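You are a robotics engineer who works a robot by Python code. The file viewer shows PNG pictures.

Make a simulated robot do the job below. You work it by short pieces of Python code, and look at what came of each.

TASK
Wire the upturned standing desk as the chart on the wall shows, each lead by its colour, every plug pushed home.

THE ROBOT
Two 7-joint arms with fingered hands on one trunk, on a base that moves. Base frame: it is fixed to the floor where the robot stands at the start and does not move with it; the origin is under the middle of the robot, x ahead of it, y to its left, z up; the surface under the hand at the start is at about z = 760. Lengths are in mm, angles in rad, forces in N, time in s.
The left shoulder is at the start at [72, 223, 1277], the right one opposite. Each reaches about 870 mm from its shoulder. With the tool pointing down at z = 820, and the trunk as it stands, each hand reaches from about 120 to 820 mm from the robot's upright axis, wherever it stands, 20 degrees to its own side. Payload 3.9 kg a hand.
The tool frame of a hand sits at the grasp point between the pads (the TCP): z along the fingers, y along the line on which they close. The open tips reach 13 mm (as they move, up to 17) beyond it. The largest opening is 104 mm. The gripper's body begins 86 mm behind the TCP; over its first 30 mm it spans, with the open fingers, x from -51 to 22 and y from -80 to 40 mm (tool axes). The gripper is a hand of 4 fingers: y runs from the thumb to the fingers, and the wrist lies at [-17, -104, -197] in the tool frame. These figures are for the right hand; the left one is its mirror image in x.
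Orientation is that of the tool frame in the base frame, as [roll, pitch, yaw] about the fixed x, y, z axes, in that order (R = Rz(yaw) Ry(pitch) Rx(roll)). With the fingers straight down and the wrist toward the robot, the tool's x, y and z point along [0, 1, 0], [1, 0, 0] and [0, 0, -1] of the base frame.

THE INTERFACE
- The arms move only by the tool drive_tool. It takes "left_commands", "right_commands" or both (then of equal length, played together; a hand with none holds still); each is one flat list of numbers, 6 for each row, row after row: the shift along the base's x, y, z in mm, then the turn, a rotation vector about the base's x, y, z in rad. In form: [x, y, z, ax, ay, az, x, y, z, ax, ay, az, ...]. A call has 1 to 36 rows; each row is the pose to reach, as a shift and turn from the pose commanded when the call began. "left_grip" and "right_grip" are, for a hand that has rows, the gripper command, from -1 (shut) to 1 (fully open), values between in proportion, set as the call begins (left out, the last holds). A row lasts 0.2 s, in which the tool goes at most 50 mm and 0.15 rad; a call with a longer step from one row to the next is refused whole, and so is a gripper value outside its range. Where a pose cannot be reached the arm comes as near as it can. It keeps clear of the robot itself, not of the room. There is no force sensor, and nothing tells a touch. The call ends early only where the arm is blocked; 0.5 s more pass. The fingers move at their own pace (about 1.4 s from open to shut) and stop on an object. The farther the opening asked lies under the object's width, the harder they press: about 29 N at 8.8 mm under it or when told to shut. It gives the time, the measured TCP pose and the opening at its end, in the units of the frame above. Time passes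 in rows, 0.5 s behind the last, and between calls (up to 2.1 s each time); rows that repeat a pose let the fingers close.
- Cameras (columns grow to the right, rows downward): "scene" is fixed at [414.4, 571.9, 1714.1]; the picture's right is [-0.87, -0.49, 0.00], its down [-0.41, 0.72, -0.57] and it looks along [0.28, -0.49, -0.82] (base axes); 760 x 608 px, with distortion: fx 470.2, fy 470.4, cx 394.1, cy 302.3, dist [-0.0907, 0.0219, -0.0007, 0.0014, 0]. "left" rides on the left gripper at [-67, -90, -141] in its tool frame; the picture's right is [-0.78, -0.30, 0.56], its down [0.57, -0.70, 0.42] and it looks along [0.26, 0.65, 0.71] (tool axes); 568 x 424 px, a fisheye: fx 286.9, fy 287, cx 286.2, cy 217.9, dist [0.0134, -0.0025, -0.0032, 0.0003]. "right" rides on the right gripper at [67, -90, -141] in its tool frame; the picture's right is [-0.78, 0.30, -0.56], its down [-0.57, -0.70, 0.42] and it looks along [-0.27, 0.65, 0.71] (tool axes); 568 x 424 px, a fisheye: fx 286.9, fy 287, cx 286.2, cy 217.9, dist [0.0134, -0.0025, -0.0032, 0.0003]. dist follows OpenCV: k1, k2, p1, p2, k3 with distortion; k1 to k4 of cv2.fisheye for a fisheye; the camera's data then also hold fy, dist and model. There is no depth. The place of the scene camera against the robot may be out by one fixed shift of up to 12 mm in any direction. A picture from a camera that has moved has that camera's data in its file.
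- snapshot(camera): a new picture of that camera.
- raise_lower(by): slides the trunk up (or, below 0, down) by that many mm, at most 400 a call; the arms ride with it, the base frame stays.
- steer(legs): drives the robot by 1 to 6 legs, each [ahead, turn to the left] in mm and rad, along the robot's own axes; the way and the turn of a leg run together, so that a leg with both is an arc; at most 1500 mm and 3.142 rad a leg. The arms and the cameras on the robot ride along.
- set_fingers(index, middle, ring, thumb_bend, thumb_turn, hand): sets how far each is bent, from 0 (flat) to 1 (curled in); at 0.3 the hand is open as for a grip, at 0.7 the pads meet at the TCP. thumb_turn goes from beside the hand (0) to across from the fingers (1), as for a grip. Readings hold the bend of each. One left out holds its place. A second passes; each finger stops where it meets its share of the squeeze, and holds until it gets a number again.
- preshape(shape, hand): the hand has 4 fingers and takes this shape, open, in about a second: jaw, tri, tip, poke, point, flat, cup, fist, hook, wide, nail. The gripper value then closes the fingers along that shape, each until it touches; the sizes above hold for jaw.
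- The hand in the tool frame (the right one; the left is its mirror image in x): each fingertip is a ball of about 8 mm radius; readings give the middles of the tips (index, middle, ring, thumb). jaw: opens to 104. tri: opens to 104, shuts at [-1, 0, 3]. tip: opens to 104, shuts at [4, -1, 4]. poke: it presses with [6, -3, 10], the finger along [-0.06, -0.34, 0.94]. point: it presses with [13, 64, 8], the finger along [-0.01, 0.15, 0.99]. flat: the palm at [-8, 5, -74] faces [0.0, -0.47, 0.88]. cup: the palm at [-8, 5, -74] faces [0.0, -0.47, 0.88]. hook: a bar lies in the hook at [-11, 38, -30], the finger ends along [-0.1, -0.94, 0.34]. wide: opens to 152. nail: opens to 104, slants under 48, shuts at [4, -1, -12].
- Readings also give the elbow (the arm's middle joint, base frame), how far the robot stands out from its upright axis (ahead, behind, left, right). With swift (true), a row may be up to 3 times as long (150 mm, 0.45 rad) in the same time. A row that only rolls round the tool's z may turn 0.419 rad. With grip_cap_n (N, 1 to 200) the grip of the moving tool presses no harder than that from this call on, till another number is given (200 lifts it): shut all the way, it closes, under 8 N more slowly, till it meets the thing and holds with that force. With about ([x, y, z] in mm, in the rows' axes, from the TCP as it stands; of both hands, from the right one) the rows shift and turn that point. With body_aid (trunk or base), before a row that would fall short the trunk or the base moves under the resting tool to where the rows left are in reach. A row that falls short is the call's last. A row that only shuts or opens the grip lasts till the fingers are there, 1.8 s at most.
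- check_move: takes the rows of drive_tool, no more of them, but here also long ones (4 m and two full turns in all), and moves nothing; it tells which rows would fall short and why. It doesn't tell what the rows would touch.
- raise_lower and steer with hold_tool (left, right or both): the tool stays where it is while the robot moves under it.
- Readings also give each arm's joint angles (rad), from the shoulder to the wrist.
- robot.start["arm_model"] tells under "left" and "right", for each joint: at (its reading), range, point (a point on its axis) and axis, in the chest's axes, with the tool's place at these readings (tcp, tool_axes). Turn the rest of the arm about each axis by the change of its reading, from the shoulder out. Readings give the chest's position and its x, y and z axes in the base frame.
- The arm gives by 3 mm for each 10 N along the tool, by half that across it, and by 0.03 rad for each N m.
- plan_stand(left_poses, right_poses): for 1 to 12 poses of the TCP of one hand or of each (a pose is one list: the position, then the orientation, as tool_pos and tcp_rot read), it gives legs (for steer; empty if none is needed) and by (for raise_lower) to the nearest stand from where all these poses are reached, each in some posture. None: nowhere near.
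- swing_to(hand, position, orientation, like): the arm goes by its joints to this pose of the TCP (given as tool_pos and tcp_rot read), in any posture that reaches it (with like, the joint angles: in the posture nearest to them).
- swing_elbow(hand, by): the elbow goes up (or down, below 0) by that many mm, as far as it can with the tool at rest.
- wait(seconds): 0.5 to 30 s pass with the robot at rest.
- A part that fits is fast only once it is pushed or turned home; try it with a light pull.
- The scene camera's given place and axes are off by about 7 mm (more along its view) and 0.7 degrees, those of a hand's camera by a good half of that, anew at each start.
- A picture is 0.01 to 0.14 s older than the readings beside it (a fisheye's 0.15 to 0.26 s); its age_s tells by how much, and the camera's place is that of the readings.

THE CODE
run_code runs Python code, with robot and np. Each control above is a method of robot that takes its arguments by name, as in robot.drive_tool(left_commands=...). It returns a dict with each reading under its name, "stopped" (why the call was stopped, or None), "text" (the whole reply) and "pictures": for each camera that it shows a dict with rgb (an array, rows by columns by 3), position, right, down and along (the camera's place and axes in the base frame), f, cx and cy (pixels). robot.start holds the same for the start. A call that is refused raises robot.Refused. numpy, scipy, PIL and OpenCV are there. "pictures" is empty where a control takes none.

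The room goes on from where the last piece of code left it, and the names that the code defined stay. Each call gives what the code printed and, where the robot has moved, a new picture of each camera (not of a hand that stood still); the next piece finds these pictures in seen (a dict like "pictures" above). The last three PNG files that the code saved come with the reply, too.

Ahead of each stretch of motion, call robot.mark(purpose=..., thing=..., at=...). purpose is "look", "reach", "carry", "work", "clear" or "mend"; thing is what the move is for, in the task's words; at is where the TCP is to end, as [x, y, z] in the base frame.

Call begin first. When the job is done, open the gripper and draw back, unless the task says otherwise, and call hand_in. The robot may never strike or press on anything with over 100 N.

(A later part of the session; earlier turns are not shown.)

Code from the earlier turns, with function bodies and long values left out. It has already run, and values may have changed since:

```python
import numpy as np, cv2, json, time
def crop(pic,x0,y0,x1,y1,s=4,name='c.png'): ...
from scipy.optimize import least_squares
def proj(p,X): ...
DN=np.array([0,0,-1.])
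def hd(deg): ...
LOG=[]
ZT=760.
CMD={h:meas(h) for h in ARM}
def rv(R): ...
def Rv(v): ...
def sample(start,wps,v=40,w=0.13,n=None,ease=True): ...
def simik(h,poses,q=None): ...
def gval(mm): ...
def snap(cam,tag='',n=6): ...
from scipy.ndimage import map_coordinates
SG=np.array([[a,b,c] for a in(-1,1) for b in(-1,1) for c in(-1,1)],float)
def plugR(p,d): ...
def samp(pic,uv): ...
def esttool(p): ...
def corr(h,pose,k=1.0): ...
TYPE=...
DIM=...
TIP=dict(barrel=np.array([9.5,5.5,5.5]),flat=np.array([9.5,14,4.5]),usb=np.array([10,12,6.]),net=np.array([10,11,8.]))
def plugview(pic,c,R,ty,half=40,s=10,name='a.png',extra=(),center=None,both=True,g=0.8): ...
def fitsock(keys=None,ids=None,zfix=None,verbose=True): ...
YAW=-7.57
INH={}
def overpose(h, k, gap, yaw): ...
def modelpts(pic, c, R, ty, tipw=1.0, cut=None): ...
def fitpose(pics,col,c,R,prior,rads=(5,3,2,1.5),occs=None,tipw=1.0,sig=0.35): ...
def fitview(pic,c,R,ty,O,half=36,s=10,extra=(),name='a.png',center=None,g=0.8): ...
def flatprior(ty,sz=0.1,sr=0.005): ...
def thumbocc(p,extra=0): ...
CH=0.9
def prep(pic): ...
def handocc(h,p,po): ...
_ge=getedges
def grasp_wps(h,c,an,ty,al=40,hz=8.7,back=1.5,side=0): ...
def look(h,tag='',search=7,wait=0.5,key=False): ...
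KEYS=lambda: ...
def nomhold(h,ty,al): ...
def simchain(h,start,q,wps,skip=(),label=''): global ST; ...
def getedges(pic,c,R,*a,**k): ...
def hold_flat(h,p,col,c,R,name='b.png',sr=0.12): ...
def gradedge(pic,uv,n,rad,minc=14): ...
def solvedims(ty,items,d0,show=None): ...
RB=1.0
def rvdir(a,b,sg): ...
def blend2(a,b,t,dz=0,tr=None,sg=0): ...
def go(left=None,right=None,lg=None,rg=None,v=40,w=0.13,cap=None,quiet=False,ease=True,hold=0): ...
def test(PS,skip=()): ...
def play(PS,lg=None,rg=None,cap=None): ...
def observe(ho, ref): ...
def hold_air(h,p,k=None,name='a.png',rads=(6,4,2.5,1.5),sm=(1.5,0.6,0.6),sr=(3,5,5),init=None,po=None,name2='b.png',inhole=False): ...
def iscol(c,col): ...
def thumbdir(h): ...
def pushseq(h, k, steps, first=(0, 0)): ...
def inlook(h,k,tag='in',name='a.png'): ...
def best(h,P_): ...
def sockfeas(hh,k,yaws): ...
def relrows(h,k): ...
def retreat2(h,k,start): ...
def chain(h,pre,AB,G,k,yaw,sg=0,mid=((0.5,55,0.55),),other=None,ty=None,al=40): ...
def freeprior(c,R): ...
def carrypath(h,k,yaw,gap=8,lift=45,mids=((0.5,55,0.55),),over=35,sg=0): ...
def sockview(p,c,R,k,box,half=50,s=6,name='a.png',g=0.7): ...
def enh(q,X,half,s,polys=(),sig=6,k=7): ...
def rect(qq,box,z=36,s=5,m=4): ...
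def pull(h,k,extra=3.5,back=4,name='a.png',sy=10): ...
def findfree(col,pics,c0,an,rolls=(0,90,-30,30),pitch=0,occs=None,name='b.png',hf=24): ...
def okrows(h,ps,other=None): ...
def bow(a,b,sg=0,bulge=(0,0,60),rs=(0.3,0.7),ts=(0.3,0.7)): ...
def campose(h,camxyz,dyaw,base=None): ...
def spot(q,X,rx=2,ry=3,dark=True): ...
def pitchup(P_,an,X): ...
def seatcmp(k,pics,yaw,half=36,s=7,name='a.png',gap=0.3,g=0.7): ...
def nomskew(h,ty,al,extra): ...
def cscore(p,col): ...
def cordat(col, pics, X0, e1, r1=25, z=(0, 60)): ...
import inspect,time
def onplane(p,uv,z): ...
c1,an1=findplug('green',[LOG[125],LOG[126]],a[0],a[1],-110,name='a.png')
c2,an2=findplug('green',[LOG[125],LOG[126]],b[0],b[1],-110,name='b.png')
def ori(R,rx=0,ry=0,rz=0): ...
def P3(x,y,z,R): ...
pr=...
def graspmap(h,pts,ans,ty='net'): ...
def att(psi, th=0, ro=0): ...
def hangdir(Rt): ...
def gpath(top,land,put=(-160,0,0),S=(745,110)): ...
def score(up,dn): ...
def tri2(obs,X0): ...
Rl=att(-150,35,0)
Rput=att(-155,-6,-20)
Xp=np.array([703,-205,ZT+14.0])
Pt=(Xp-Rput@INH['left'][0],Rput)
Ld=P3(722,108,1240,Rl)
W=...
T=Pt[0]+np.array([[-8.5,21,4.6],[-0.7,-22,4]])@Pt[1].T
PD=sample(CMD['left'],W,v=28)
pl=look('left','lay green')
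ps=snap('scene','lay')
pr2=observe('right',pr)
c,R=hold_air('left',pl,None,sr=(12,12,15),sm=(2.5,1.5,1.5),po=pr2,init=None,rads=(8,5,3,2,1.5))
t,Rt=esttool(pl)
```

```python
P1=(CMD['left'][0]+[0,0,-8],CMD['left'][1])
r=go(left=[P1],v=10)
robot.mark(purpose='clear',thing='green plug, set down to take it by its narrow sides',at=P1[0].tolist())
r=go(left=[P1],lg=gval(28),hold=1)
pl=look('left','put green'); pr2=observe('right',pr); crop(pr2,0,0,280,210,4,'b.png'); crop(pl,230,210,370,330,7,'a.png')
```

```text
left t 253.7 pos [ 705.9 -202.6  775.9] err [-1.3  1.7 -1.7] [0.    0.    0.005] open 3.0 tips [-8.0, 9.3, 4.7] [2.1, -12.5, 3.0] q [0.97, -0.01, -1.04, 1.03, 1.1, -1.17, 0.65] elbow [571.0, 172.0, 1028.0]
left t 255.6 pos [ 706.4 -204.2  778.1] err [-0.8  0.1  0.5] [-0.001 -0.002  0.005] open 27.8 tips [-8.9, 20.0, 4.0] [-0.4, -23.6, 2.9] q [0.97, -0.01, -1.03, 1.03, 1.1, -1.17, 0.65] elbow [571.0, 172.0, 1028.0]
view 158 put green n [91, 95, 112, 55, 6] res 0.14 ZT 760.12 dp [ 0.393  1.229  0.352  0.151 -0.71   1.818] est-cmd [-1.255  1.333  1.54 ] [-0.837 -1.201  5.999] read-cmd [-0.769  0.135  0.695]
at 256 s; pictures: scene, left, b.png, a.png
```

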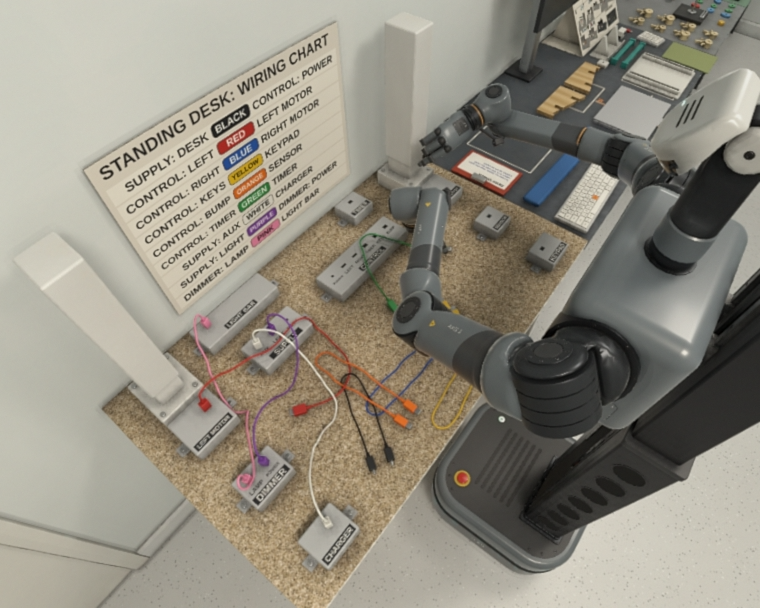

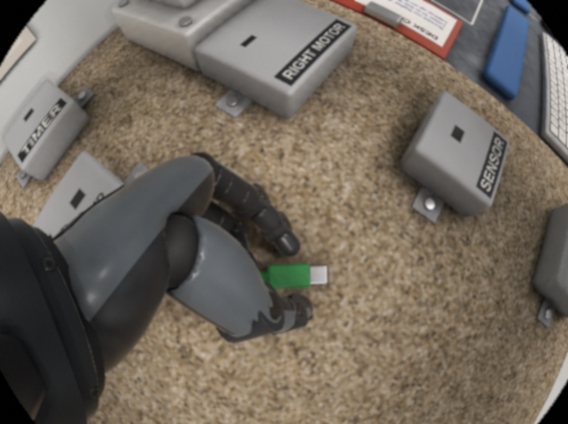

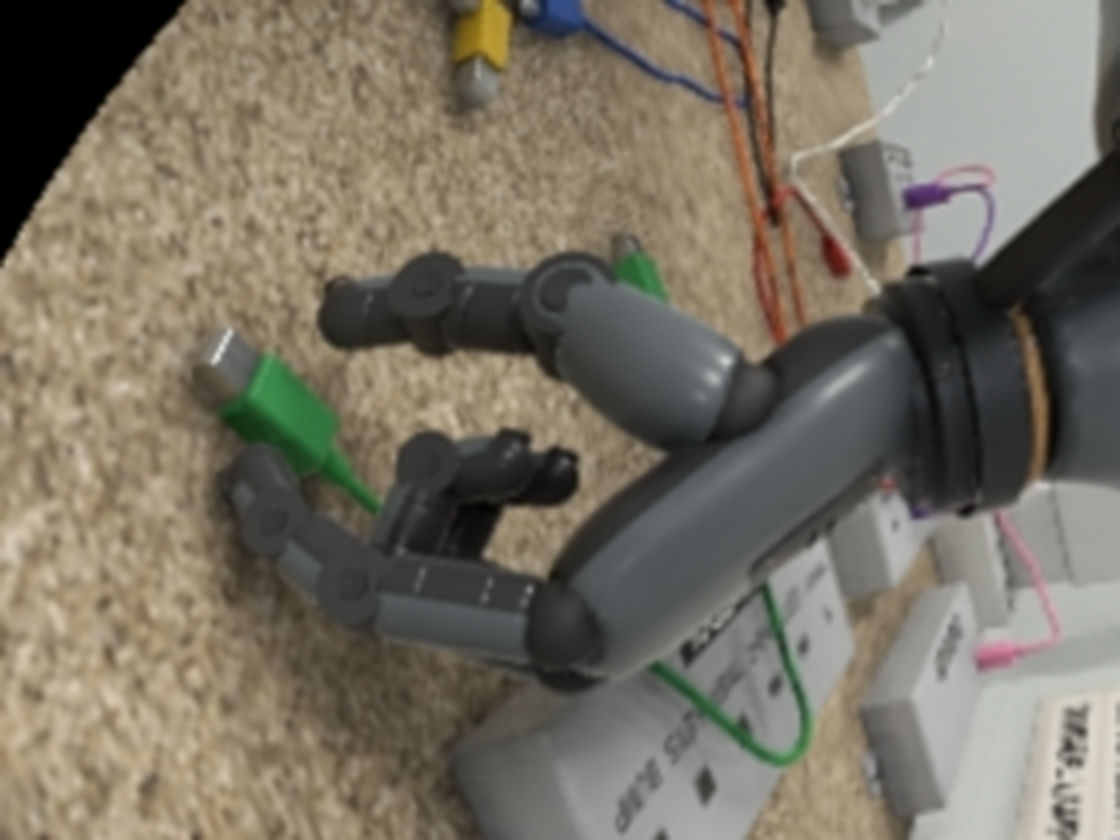

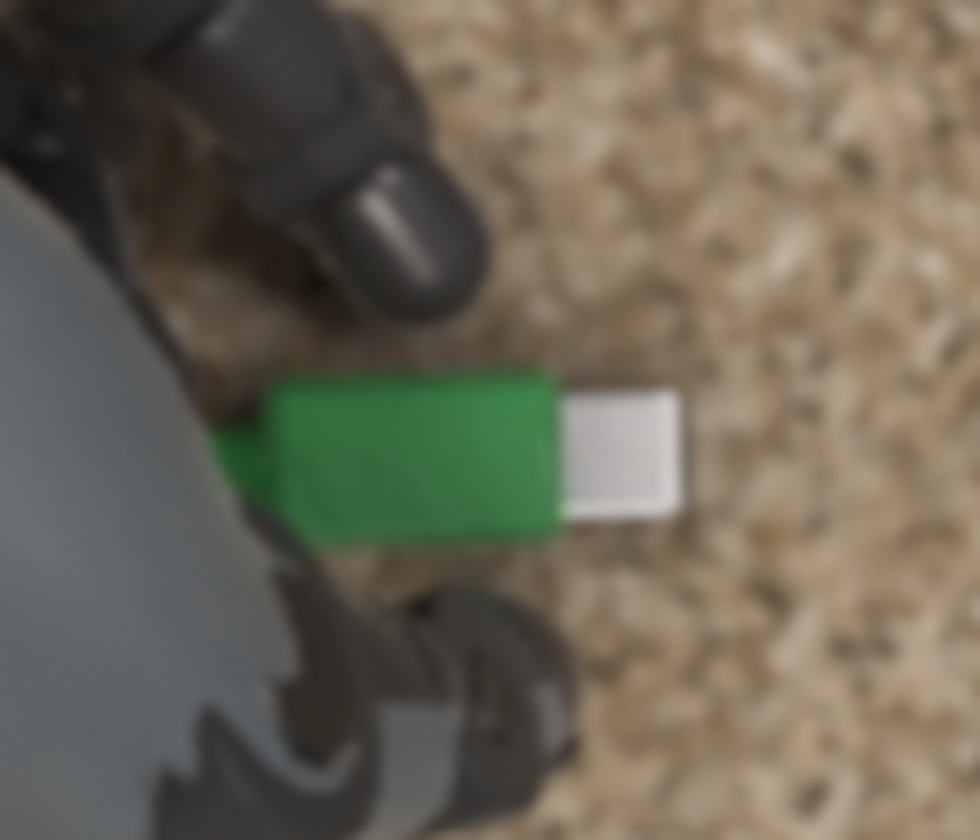

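```python
DIM['net']=np.array([27.5,15.2,12.9]); TIP['net']=np.array([13.,12,8.4])
(c,R),inf=fitpose([pl],'green',np.array([699,-207,ZT+6.45]),plugR(hd(-153),DN),flatprior('net'),rads=(7,4,2.5,1.5),tipw=0.3,occs=[thumbocc(pl)])
print(c,np.degrees(np.arctan2(R[1,0],R[0,0])),inf['res'],inf['n'])
OB=solvedims('net',[([pl['id']],c[0],c[1],np.degrees(np.arctan2(R[1,0],R[0,0])),'green')],DIM['net'])
dm=DIM['net'].copy(); DIM['net']=np.array([27.5,15.2,12.9])
plugview(pl,c,R,'net',34,9,name='a.png'); plugview(pr2,c,R,'net',34,9,name='b.png');
```

```text
[ 702.978 -203.933  766.567] -150.0474148738891 0.21592983836143137 [64]
Traceback (most recent call last):
  File "code193", line 4, in <module>
    OB=solvedims('net',[([pl['id']],c[0],c[1],np.degrees(np.arctan2(R[1,0],R[0,0])),'green')],DIM['net'])
  File "code63", line 23, in solvedims
    (c,R),inf=fitpose([LOG[i] for i in ids],cl,np.array([x,y,ZT+dm0[2]/2]),plugR(hd(an),DN),flatprior(ty),rads=(3,2,1.8,1.5),tipw=0,occs=[thumbocc(LOG[i]) if LOG[i]['cam']!='scene' else None for i in ids])
              ~~~~~~~^^^^^^^^^^^^^^^^^^^^^^^^^^^^^^^^^^^^^^^^^^^^^^^^^^^^^^^^^^^^^^^^^^^^^^^^^^^^^^^^^^^^^^^^^^^^^^^^^^^^^^^^^^^^^^^^^^^^^^^^^^^^^^^^^^^^^^^^^^^^^^^^^^^^^^^^^^^^^^^^^^^^^^^^^^^^^^^^^^^^^^^^
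  File "code31", line 83, in fitpose
    C=np.linalg.inv(s.jac.T@s.jac); Jt=np.c_[np.eye(3),-skew(np.array([DIM[ty][0]/2+TIP[ty][0],0,0]))]
numpy.linalg.LinAlgError: Singular matrix
at 256 s; pictures: none, as the robot has not moved
```

```python
DIM['net']=np.array([27.5,15.2,12.9])
fitview(pl,c,R,'net',inf['O'][0][1],36,9,name='a.png'); plugview(pr2,c,R,'net',34,9,name='b.png')
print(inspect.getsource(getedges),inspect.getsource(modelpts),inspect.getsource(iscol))
```

```text
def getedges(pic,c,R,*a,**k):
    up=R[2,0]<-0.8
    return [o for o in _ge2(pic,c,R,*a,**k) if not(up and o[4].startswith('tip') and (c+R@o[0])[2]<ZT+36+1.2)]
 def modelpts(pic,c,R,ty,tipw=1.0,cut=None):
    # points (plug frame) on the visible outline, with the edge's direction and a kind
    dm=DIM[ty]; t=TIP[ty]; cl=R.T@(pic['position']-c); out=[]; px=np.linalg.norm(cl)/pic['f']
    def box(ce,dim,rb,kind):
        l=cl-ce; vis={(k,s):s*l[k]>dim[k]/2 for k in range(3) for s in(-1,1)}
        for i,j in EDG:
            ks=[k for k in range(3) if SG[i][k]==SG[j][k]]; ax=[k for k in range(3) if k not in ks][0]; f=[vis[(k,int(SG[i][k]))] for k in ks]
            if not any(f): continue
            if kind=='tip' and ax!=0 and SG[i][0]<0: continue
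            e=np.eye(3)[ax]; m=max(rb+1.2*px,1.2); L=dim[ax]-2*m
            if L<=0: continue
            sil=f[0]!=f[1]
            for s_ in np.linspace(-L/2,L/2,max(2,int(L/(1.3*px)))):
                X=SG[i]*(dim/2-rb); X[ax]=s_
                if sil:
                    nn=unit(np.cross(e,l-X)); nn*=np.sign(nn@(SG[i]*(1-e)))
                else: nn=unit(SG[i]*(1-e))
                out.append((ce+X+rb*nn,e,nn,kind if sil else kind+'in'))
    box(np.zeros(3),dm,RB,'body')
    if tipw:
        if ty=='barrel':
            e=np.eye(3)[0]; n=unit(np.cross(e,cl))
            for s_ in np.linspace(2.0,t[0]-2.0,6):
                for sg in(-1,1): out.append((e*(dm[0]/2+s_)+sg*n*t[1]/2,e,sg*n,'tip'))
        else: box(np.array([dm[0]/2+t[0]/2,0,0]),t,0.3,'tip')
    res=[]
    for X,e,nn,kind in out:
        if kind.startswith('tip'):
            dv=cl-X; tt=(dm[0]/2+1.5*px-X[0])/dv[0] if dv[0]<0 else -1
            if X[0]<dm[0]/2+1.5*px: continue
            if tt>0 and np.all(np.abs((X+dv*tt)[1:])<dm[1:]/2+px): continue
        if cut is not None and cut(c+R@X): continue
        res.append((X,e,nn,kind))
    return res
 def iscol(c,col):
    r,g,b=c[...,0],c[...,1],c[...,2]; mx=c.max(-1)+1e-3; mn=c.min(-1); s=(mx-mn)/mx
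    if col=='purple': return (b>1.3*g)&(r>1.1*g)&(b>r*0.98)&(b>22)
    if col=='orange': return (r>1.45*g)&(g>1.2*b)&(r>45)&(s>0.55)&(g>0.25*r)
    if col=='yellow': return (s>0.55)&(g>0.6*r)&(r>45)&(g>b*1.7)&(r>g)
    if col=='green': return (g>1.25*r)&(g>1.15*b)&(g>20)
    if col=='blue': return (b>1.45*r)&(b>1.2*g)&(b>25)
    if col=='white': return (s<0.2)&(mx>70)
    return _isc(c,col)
at 256 s; pictures: a.png, b.png
```

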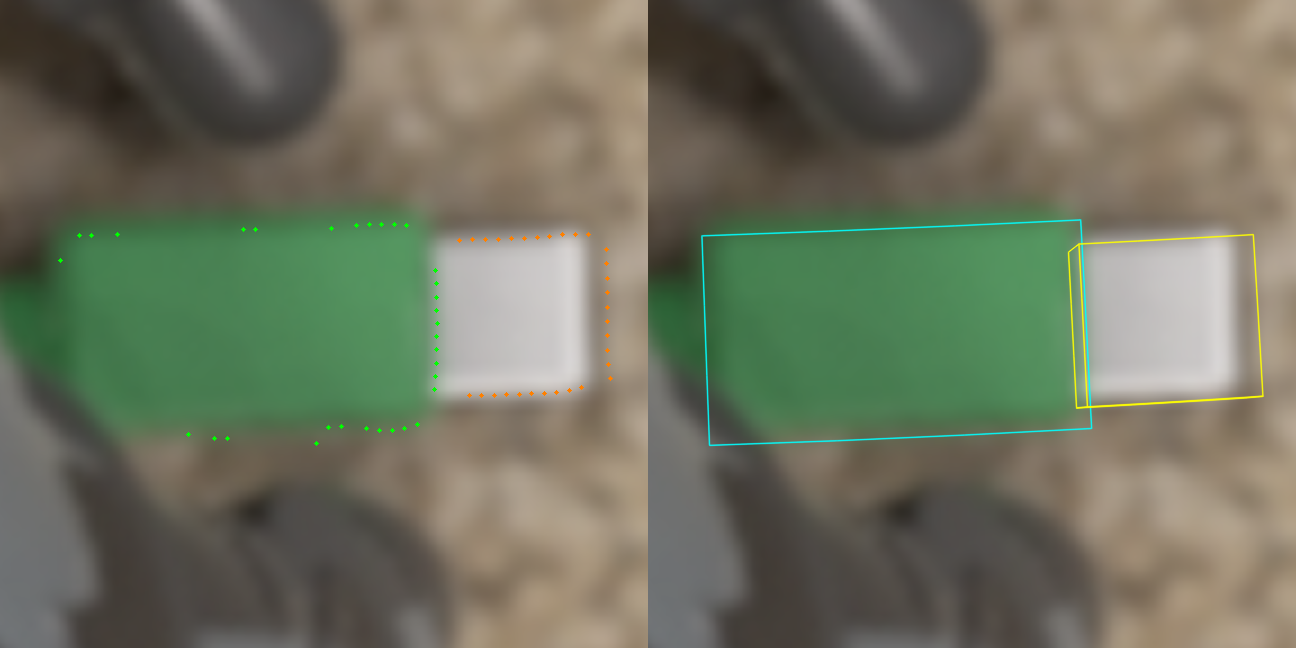

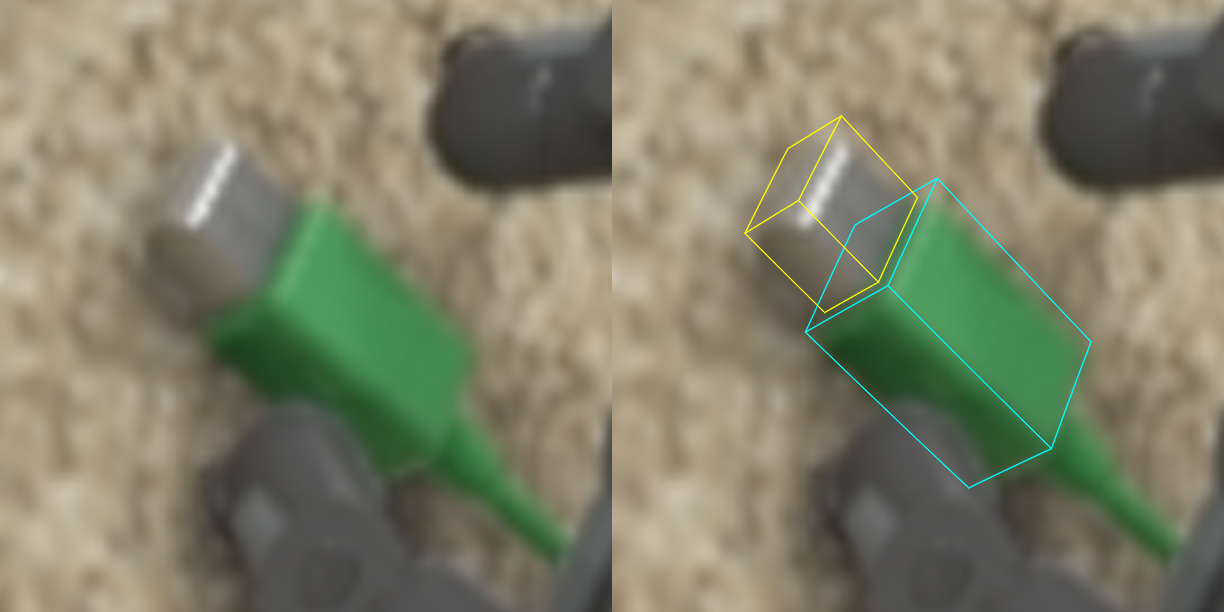

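```python
pr3=look('right','observer',wait=0); print(pr3['position']-pr['position'])
TIP['net']=np.array([12.,11.7,8.2]); DIM['net']=np.array([27.5,15.0,12.9])
pri=lambda c,R: np.array([(c[2]-ZT-6.5)/2,R[2,0]/0.1,R[2,1]/0.05])
(c,R),inf=fitpose([pl,pr3],'green',c,R,pri,rads=(3,2.5,2,1.5),tipw=0.2,occs=[thumbocc(pl),handocc('left',pl,pr3)])
print(c-[0,0,ZT],np.degrees(np.arctan2(R[1,0],R[0,0])),np.degrees(R[2,:2]),inf['res'],inf['n'])
fitview(pl,c,R,'net',inf['O'][0][1],36,9,name='a.png'); fitview(pr3,c,R,'net',inf['O'][1][1],32,10,name='b.png')
```

```text
view 160 observer n [65, 45, 49, 60, 7, 8] res 0.18 ZT 760.12 dp [-0.492  0.531  0.815 -1.488 -0.397 -1.083] est-cmd [-0.199  0.538  1.723] [ 3.255 -3.54   3.099] read-cmd [-0.159 -0.552  1.291]
[-0.376  0.283  0.384]
[ 703.601 -203.514    7.117] -149.67267569319154 [-7.786  1.532] 0.4403795803892722 [56, 61]
at 256 s; pictures: a.png, b.png
```

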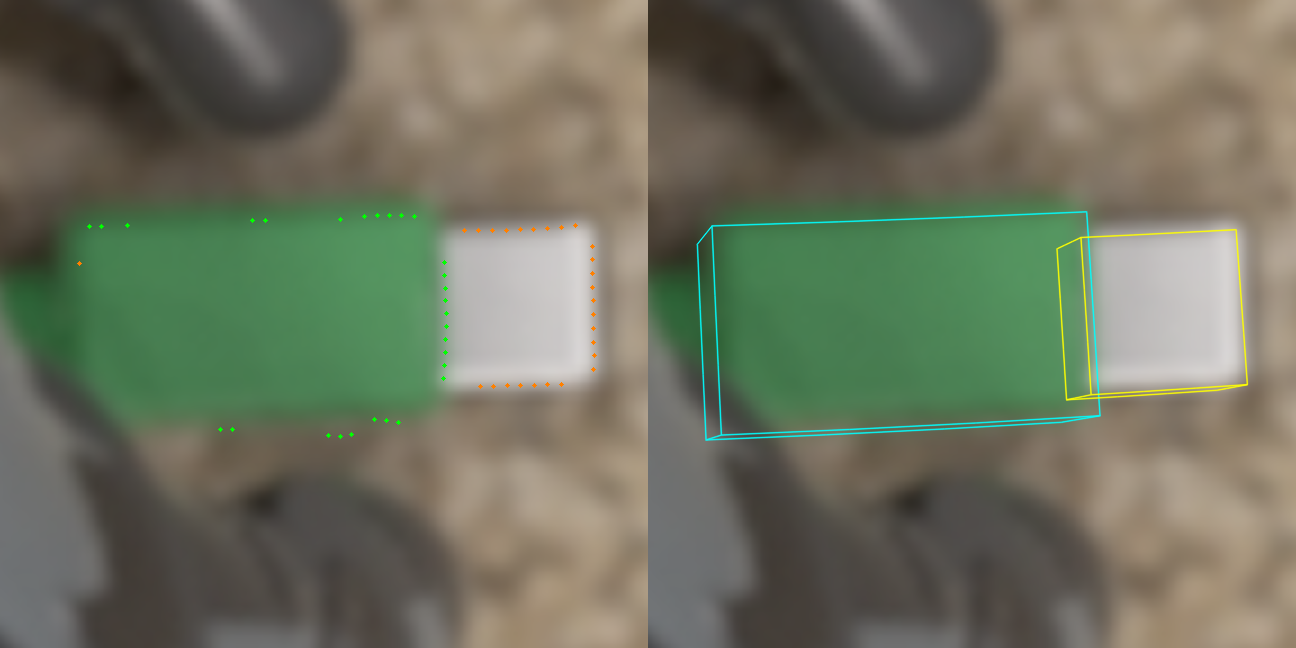

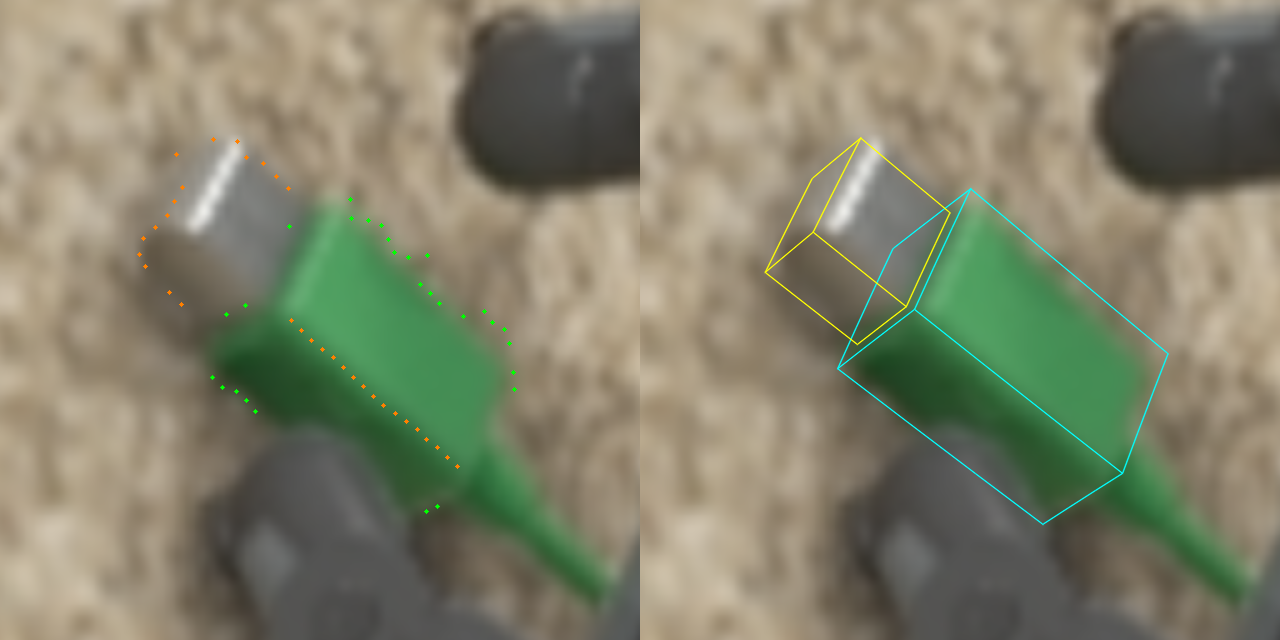

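```python
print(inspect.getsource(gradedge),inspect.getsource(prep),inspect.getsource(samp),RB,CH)
uv=proj(pl,c+R@np.array([2,0,-6.45])).round().astype(int)
col_=pl['rgb'][uv[1]-20:uv[1]+20,uv[0]-4:uv[0]+5].astype(float).mean(1)
for i,x in enumerate(col_): print(i-20,x.round(),round(x@[0.299,0.587,0.114]),round(x@[-0.55,1,-0.45]))
```

```text
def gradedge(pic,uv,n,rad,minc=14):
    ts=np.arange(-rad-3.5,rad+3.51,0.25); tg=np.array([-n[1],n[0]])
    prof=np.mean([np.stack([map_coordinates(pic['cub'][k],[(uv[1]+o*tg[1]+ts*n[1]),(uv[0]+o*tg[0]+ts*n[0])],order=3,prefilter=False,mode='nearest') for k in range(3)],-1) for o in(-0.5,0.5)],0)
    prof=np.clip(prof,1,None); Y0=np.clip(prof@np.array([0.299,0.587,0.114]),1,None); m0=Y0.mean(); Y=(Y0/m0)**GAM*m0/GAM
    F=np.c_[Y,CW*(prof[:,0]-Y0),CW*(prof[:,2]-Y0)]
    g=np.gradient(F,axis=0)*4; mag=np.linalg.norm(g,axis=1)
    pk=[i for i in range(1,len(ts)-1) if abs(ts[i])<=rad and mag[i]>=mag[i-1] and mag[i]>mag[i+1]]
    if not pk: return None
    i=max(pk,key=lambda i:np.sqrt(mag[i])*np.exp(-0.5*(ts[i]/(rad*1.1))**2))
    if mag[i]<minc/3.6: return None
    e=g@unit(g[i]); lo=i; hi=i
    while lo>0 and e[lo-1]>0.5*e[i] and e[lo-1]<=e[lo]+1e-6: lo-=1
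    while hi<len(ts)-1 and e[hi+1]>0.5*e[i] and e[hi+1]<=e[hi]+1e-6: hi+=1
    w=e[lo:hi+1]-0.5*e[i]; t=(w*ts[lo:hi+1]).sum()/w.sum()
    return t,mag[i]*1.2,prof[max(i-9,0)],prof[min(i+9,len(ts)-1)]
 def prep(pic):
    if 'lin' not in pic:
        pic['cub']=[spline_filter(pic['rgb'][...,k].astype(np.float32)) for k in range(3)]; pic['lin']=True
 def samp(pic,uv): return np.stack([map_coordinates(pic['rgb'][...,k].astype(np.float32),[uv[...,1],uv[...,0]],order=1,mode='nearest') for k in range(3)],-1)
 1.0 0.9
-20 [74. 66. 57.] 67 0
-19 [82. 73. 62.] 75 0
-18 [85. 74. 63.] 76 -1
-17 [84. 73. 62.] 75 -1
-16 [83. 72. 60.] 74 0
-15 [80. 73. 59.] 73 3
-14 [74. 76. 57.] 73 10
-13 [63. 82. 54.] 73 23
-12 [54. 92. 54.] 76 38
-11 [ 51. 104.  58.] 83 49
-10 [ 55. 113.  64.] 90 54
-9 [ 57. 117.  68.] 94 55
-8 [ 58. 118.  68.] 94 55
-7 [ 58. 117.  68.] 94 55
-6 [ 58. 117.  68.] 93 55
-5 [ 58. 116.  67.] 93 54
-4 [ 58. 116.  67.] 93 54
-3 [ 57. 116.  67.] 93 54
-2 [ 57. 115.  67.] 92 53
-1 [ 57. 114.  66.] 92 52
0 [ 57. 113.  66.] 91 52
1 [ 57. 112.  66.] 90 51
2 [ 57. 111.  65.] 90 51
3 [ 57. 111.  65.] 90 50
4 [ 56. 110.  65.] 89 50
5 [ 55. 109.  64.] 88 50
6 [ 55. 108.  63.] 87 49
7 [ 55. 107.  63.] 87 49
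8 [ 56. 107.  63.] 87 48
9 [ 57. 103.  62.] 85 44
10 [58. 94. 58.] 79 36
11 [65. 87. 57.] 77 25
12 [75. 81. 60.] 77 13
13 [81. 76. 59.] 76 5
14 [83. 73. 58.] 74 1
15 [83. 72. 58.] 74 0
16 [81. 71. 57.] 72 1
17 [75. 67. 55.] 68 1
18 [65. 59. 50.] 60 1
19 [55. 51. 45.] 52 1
at 256 s; pictures: none, as the robot has not moved
```

```python
CHW={'green':np.array([-0.55,1,-0.45]),'orange':np.array([0.55,-1,0.45])*0.6+np.array([0.62,0.1,-1.0])*0.5,'yellow':np.array([0.2,0.6,-1.0]),'blue':np.array([-0.75,0,1.0])}
USECH={'green'}
def chromaedge(pic,uv,n,rad,col):
    ts=np.arange(-rad-4.5,rad+4.51,0.25); tg=np.array([-n[1],n[0]])
    prof=np.mean([np.stack([map_coordinates(pic['cub'][k],[(uv[1]+o*tg[1]+ts*n[1]),(uv[0]+o*tg[0]+ts*n[0])],order=3,prefilter=False,mode='nearest') for k in range(3)],-1) for o in(-0.5,0.5)],0)
    prof=np.clip(prof,1,None); F=prof@CHW[col]; g=-np.gradient(F)*4
    pk=[i for i in range(1,len(ts)-1) if abs(ts[i])<=rad and g[i]>=g[i-1] and g[i]>g[i+1] and g[i]>3]
    if not pk: return None
    i=max(pk,key=lambda i:np.sqrt(g[i])*np.exp(-0.5*(ts[i]/(rad*1.1))**2)); lo=hi=i
    while lo>0 and g[lo-1]>0.5*g[i] and g[lo-1]<=g[lo]+1e-6: lo-=1
    while hi<len(ts)-1 and g[hi+1]>0.5*g[i] and g[hi+1]<=g[hi]+1e-6: hi+=1
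    w=g[lo:hi+1]-0.5*g[i]; t=(w*ts[lo:hi+1]).sum()/w.sum()
    return t,g[i]*1.5,prof[max(i-9,0)],prof[min(i+12,len(ts)-1)]
src=inspect.getsource(_ge).replace('def getedges','def _ge').replace("o=gradedge(pic,uv,n,min(rad,2.0) if kind=='bodyin' else rad,minc=7 if kind=='bodyin' else 14)","o=chromaedge(pic,uv,n,rad,col) if (kind=='body' and col in USECH) else gradedge(pic,uv,n,min(rad,2.0) if kind=='bodyin' else rad,minc=7 if kind=='bodyin' else 14)")
_ge_old=_ge; exec(src); GESRC=src
def fitfree_dims(col,items,d0,pri):
    ty=TYPE[col]; DIM[ty]=np.array(d0,float); items=[list(i) for i in items]
    for rep in range(3):
        OB=[]; dm0=DIM[ty].copy()
        for it in items:
            pics,c,R,occs=it
            (c,R),inf=fitpose(pics,col,c,R,pri,rads=(2.5,2,1.5),tipw=0.05,occs=occs); it[1],it[2]=c,R
            OB.append((c,R,[(p,)+tuple(np.array([o[j] for o in ob if o[4].startswith('body')]) for j in range(4)) for p,ob in inf['O'] if len(ob)],inf))
        def f(v):
            out=[]
            for k,(c,R,O,_) in enumerate(OB):
                cc=c+v[3+6*k:6+6*k]; RR=R@Rv(v[6+6*k:9+6*k]); out+=[((proj(p,cc+(X*v[:3]/dm0)@RR.T)-Q)*N).sum(1)*w for p,X,N,Q,w in O]+[0.35*pri(cc,RR)]
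            return np.concatenate(out)
        s=least_squares(f,np.r_[dm0,np.zeros(6*len(OB))],loss='soft_l1',f_scale=0.2); DIM[ty]=s.x[:3]
    print(ty,DIM[ty],'res %.3f'%np.median(np.abs(s.fun))); return OB
pri2=lambda c,R: np.array([((c+(SG*(DIM['net']/2-0.5))@R.T)[:,2].min()-0.5-ZT)/0.3,R[2,0]/0.1,R[2,1]/0.03])
OB=fitfree_dims('green',[([pl,pr3],c,R,[thumbocc(pl),handocc('left',pl,pr3)]),([LOG[125],LOG[126]],np.r_[c1[:2],ZT+6.5],plugR(hd(an1),DN),None),([LOG[125],LOG[126]],np.array([609.8,-192.1,ZT+6.5]),plugR(hd(an2),DN),None)],[27.5,15.3,12.9],pri2)
c,R,_,inf=OB[0]; print(c-[0,0,ZT],np.degrees(np.arctan2(R[1,0],R[0,0])),np.degrees(R[2,:2]),inf['res'],inf['n'])
fitview(pl,c,R,'net',inf['O'][0][1],36,9,name='a.png'); fitview(pr3,c,R,'net',inf['O'][1][1],32,10,name='b.png'); fitview(LOG[126],OB[1][0],OB[1][1],'net',OB[1][3]['O'][1][1],36,9,name='c.png');
```

```text
net [27.176 15.226 11.826] res 0.175
[ 703.717 -204.543    7.202] -150.5608724356696 [-3.     2.123] 0.10274235399176168 [90, 54]
at 256 s; pictures: a.png, b.png, c.png
```

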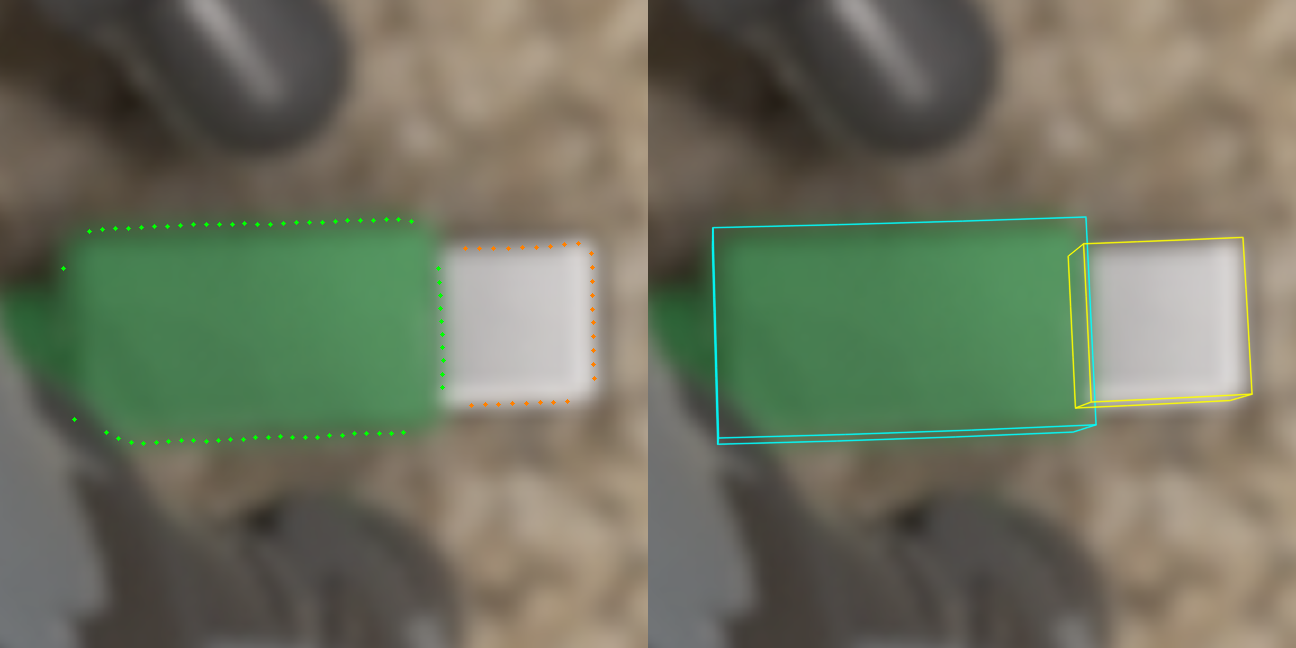

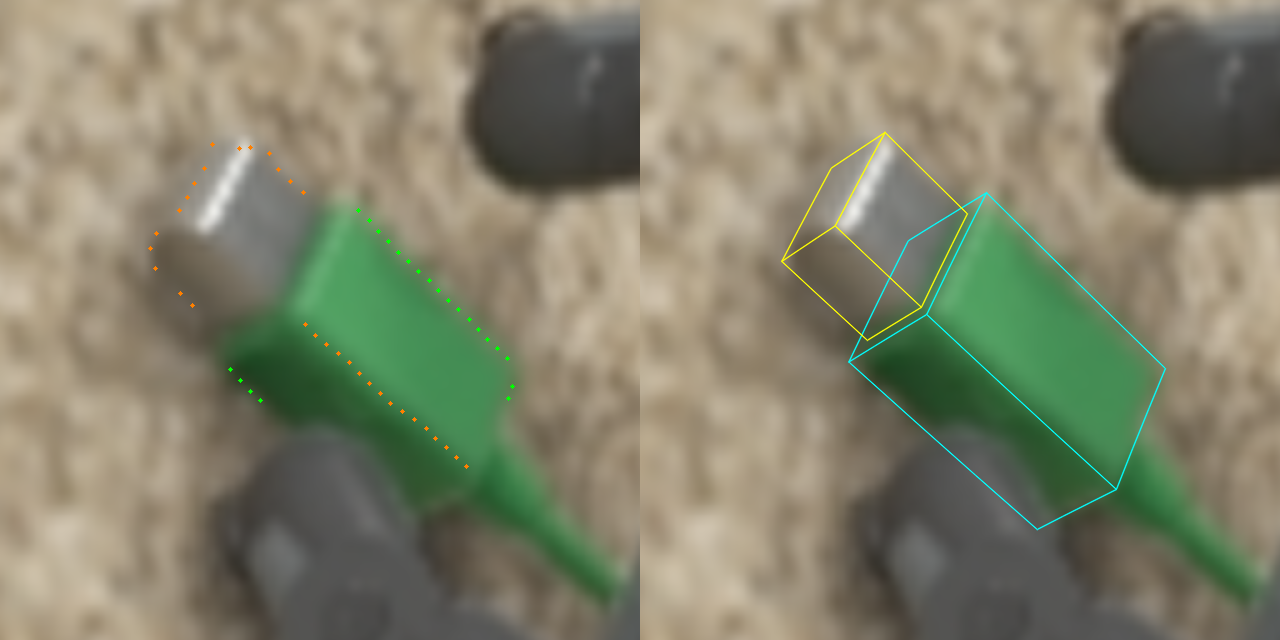

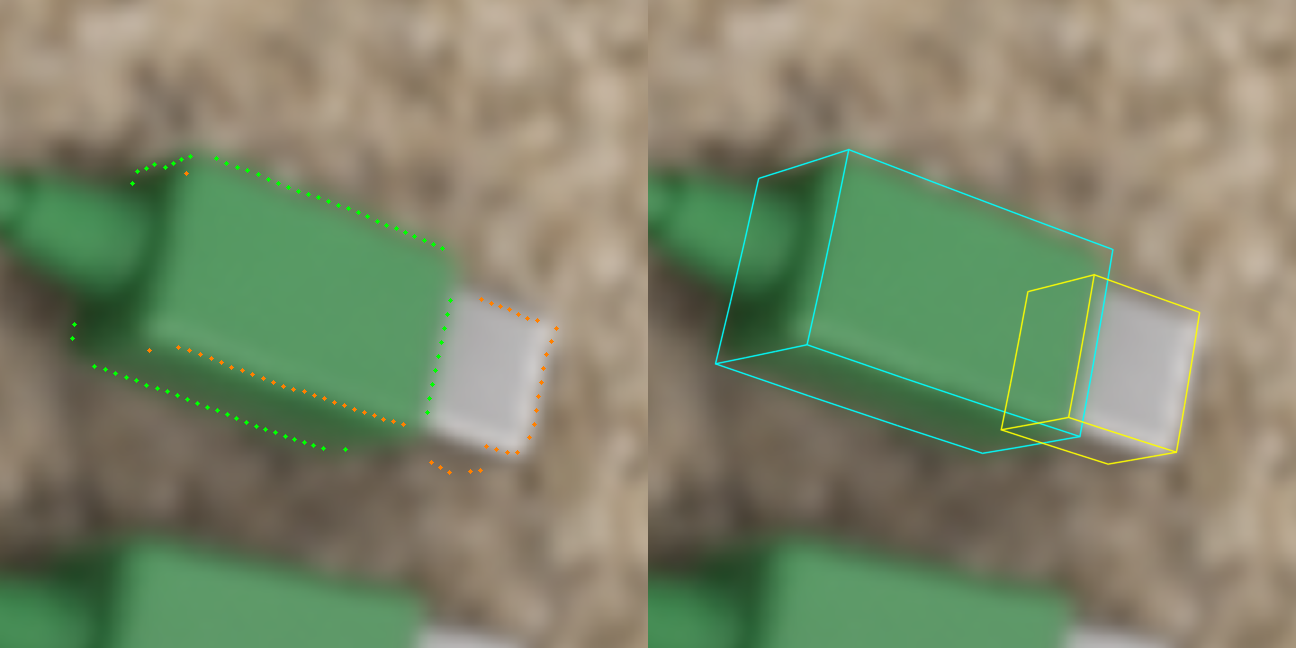

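```python
DIM['net']=np.array([27.3,15.1,12.7]); TIP['net']=np.array([12.4,11.6,8.2])
fitsock(['c_timer','c_keys','c_bump','c_right','c_left','c_power','timer','rmotor','sensor'],ids=KEYS()+[146,147,148,155,158,160],zfix=36)
cF=np.array([703.7,-204.5,ZT+6.4]); AB,G=grasp_wps('left',cF,-150.5,'net',al=41,hz=9.3,back=1.0)
print(G[0],CMD['left'][0],np.degrees(rv(G[1]@CMD['left'][1].T)))
sv=INH['left']; INH['left']=nomhold('left','net',41); H=overpose('left','c_timer',8,YAW); INH['left']=sv
L=(G[0]+[0,0,45],G[1]); H1=(H[0]+[-10,0,40],H[1]); print(H[0],np.degrees(rvdir(L,H1,0)))
W=[L]+bow(L,H1,0,(-15,0,45))+[H1,H]
ps_=[G]+sample(G,W); test({'left':ps_})
for i,(k,(p_,R_)) in enumerate(zip(simik('left',ps_),ps_)):
    if i%2==0: print(i,p_.round(),k[0].round(2),round(k[3],2),k[4].round())
```

```text
c_timer [871.541 -91.946 796.141] h 36.02 [(0, 0.04), (2, 0.04), (7, 0.05), (8, 0.04), (10, 0.05), (11, 0.16), (112, 0.17), (113, 0.3), (125, 0.12), (146, 0.1), (148, 0.15)] [ 8.5 12.8]
c_keys [ 865.912 -133.377  796.364] h 36.25 [(0, 0.03), (2, 0.07), (7, 0.09), (8, 0.05), (10, 0.1), (11, 0.01), (77, 0.19), (112, 0.08), (113, 0.13), (125, 0.25), (146, 0.02), (147, 0.08), (148, 0.1), (160, 0.17)] [ 8.8 13. ]
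c_bump [ 860.509 -175.13   796.329] h 36.21 [(7, 0.14), (8, 0.17), (10, 0.11), (11, 0.13), (77, 0.1), (112, 0.06), (113, 0.13), (125, 0.14), (146, 0.05), (147, 0.1), (148, 0.1), (158, 0.04), (160, 0.06)] [ 8.8 12.8]
c_right [877.076 -50.354 796.124] h 36.01 [(0, 0.08), (2, 0.13), (7, 0.09), (8, 0.13), (10, 0.1), (11, 0.13), (125, 0.14), (146, 0.12), (148, 0.13)] [ 5.5 15. ]
c_left [882.552  -8.798 796.121] h 36.01 [(0, 0.02), (2, 0.09), (7, 0.14), (8, 0.06), (10, 0.08), (11, 0.06), (35, 0.15), (125, 0.09), (146, 0.11), (148, 0.03)] [ 5.2 15. ]
c_power [888.073  32.739 796.127] h 36.01 [(0, 0.07), (2, 0.08), (7, 0.08), (8, 0.14), (10, 0.08), (11, 0.11), (35, 0.1), (100, 0.27), (125, 0.04), (146, 0.07), (148, 0.08)] [6.  6.2]
timer [ 992.691 -207.622  796.127] h 36.01 [(125, 0.08), (147, 0.12), (155, 0.03), (158, 0.03), (160, 0.14)] [ 8.  12.8]
rmotor [ 817.499 -351.05   796.143] h 36.03 [(77, 0.05), (113, 0.21), (125, 0.1), (147, 0.13), (155, 0.02), (158, 0.06), (160, 0.17)] [ 5.5 15. ]
sensor [ 635.44  -352.467  796.12 ] h 36.00 [(77, 0.39), (125, 0.48), (155, 0.06), (158, 0.1)] [ 8.8 12.5]
[ 709.487 -201.564  769.375] [ 707.169 -204.335  777.605] [-21.25   -4.091   2.057]
[867.083 -91.65  837.174] [ 17.366 -89.631 -29.022]
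left
 clear: [('ringPIP', (2.0, 'desk', 0)), ('ringK', (5.3, 'control', 0)), ('idxDIP', (10.0, 'desk', 0)), ('midPIP', (12.2, 'desk', 0)), ('thumbIP', (21.8, 'desk', 0))]
 ik: maxerr 0.0 0.000 minmargin 0.55 qend [ 0.679  0.486 -1.141  1.482 -0.176 -0.369  0.226] elbow [549. 335. 988.]
  17 rows; every row is in reach
0 [ 709. -202.  769.] [ 0.75  0.15 -0.99  1.26  1.12 -0.84  0.49] 0.55 [551. 235. 982.]
2 [ 714. -196.  825.] [ 0.8   0.23 -0.99  1.44  1.06 -0.91  0.6 ] 0.63 [566. 255. 996.]
4 [ 729. -179.  858.] [ 0.84  0.33 -1.03  1.6   0.92 -0.93  0.6 ] 0.73 [ 579.  277. 1011.]
6 [ 747. -162.  882.] [ 0.88  0.41 -1.07  1.7   0.77 -0.93  0.56] 0.81 [ 588.  295. 1025.]
8 [ 770. -145.  892.] [ 0.89  0.47 -1.12  1.76  0.62 -0.88  0.48] 0.75 [ 591.  311. 1033.]
10 [ 793. -128.  901.] [ 0.88  0.53 -1.16  1.79  0.44 -0.81  0.4 ] 0.72 [ 590.  328. 1037.]
12 [ 822. -111.  893.] [ 0.84  0.57 -1.19  1.75  0.22 -0.68  0.31] 0.76 [ 581.  342. 1029.]
14 [853. -94. 878.] [ 0.75  0.57 -1.18  1.65 -0.05 -0.5   0.24] 0.87 [ 565.  349. 1012.]
16 [867. -92. 837.] [ 0.68  0.49 -1.14  1.48 -0.18 -0.37  0.23] 0.89 [549. 335. 988.]
at 256 s; pictures: scene
```

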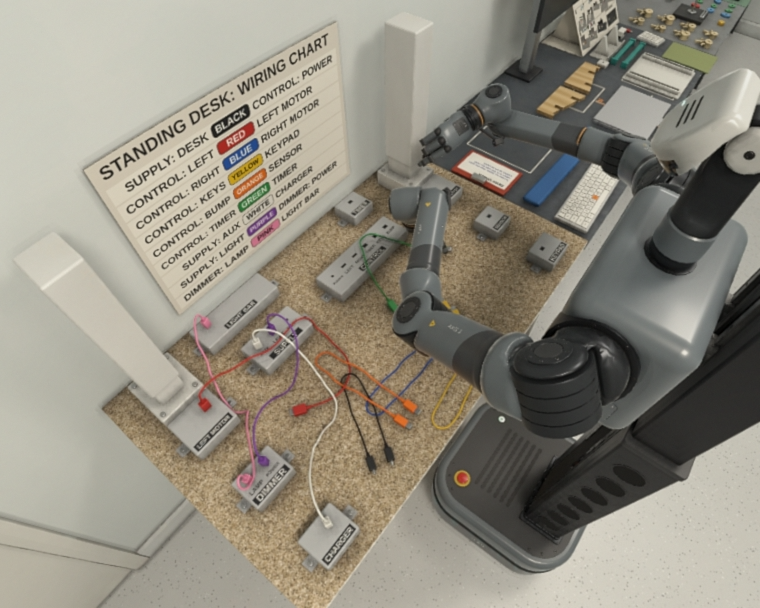

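```python
AB,G=grasp_wps('left',cF,-150.5,'net',al=38.5,hz=9.0,back=1.0); Gc=corr('left',G,0.6)
robot.mark(purpose='reach',thing='green plug',at=G[0].tolist())
r=go(left=[Gc],v=10,w=0.09,lg=gval(25))
if not r['bad']:
    r=go(left=[Gc],lg=-1,cap=25,hold=2)
    pl=look('left','closed greenF'); c,R=hold_flat('left',pl,'green',cF,plugR(hd(-150.5),DN),sr=0.05)
    pr2=observe('right',pr3); c,R=hold_air('left',pl,None,po=pr2)
```

```text
left t 257.7 pos [ 709.4 -201.4  770.5] err [-0.8  1.   2.1] [-0.007 -0.003 -0.   ] open 23.8 tips [-7.7, 18.4, 3.3] [0.2, -21.1, 3.5] q [0.73, 0.14, -0.98, 1.28, 1.05, -0.86, 0.51] elbow [548.0, 236.0, 980.0]
left t 259.1 pos [ 708.2 -202.6  772.4] err [-2.  -0.2  4. ] [-0.006  0.005  0.001] open 4.0 tips [-8.3, 8.8, 4.7] [2.1, -15.6, 4.0] q [0.74, 0.14, -0.98, 1.28, 1.05, -0.86, 0.52] elbow [551.0, 231.0, 980.0]
view 161 closed greenF n [86, 93, 106, 45] res 0.16 ZT 760.11 dp [ 0.189  0.872  0.544  0.45  -0.479  0.825] est-cmd [-2.304 -0.141  5.122] [-3.545  4.598  1.891] read-cmd [-2.037 -0.435  4.11 ]
in hand [ 0.394 -0.467  7.618] tips in plug frame [  0.928 -11.666  -5.746] [ 0.15  14.505 -4.205]
 flat fit [ 703.804 -204.555  767.416] yaw -155.2 tilt [-3.515 -2.318] res 0.17 [68] sd rot [1.7 1.  0.5]
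 own res 0.17 [65] turn in hand [15.2 -4.9 -1.7] slip [-0.67 -0.36 -0.57] sd tip [0.2  0.24 0.78] sd rot [0.9 1.5 0.4]
 two res 0.40 [62, 36] turn in hand [11.9  2.3  0.4] slip [ 0.67 -0.42  0.22] sd tip [0.08 0.14 0.18] sd rot [1.1 0.5 0.3]
at 260 s; pictures: scene, left, b.png, a.png
```

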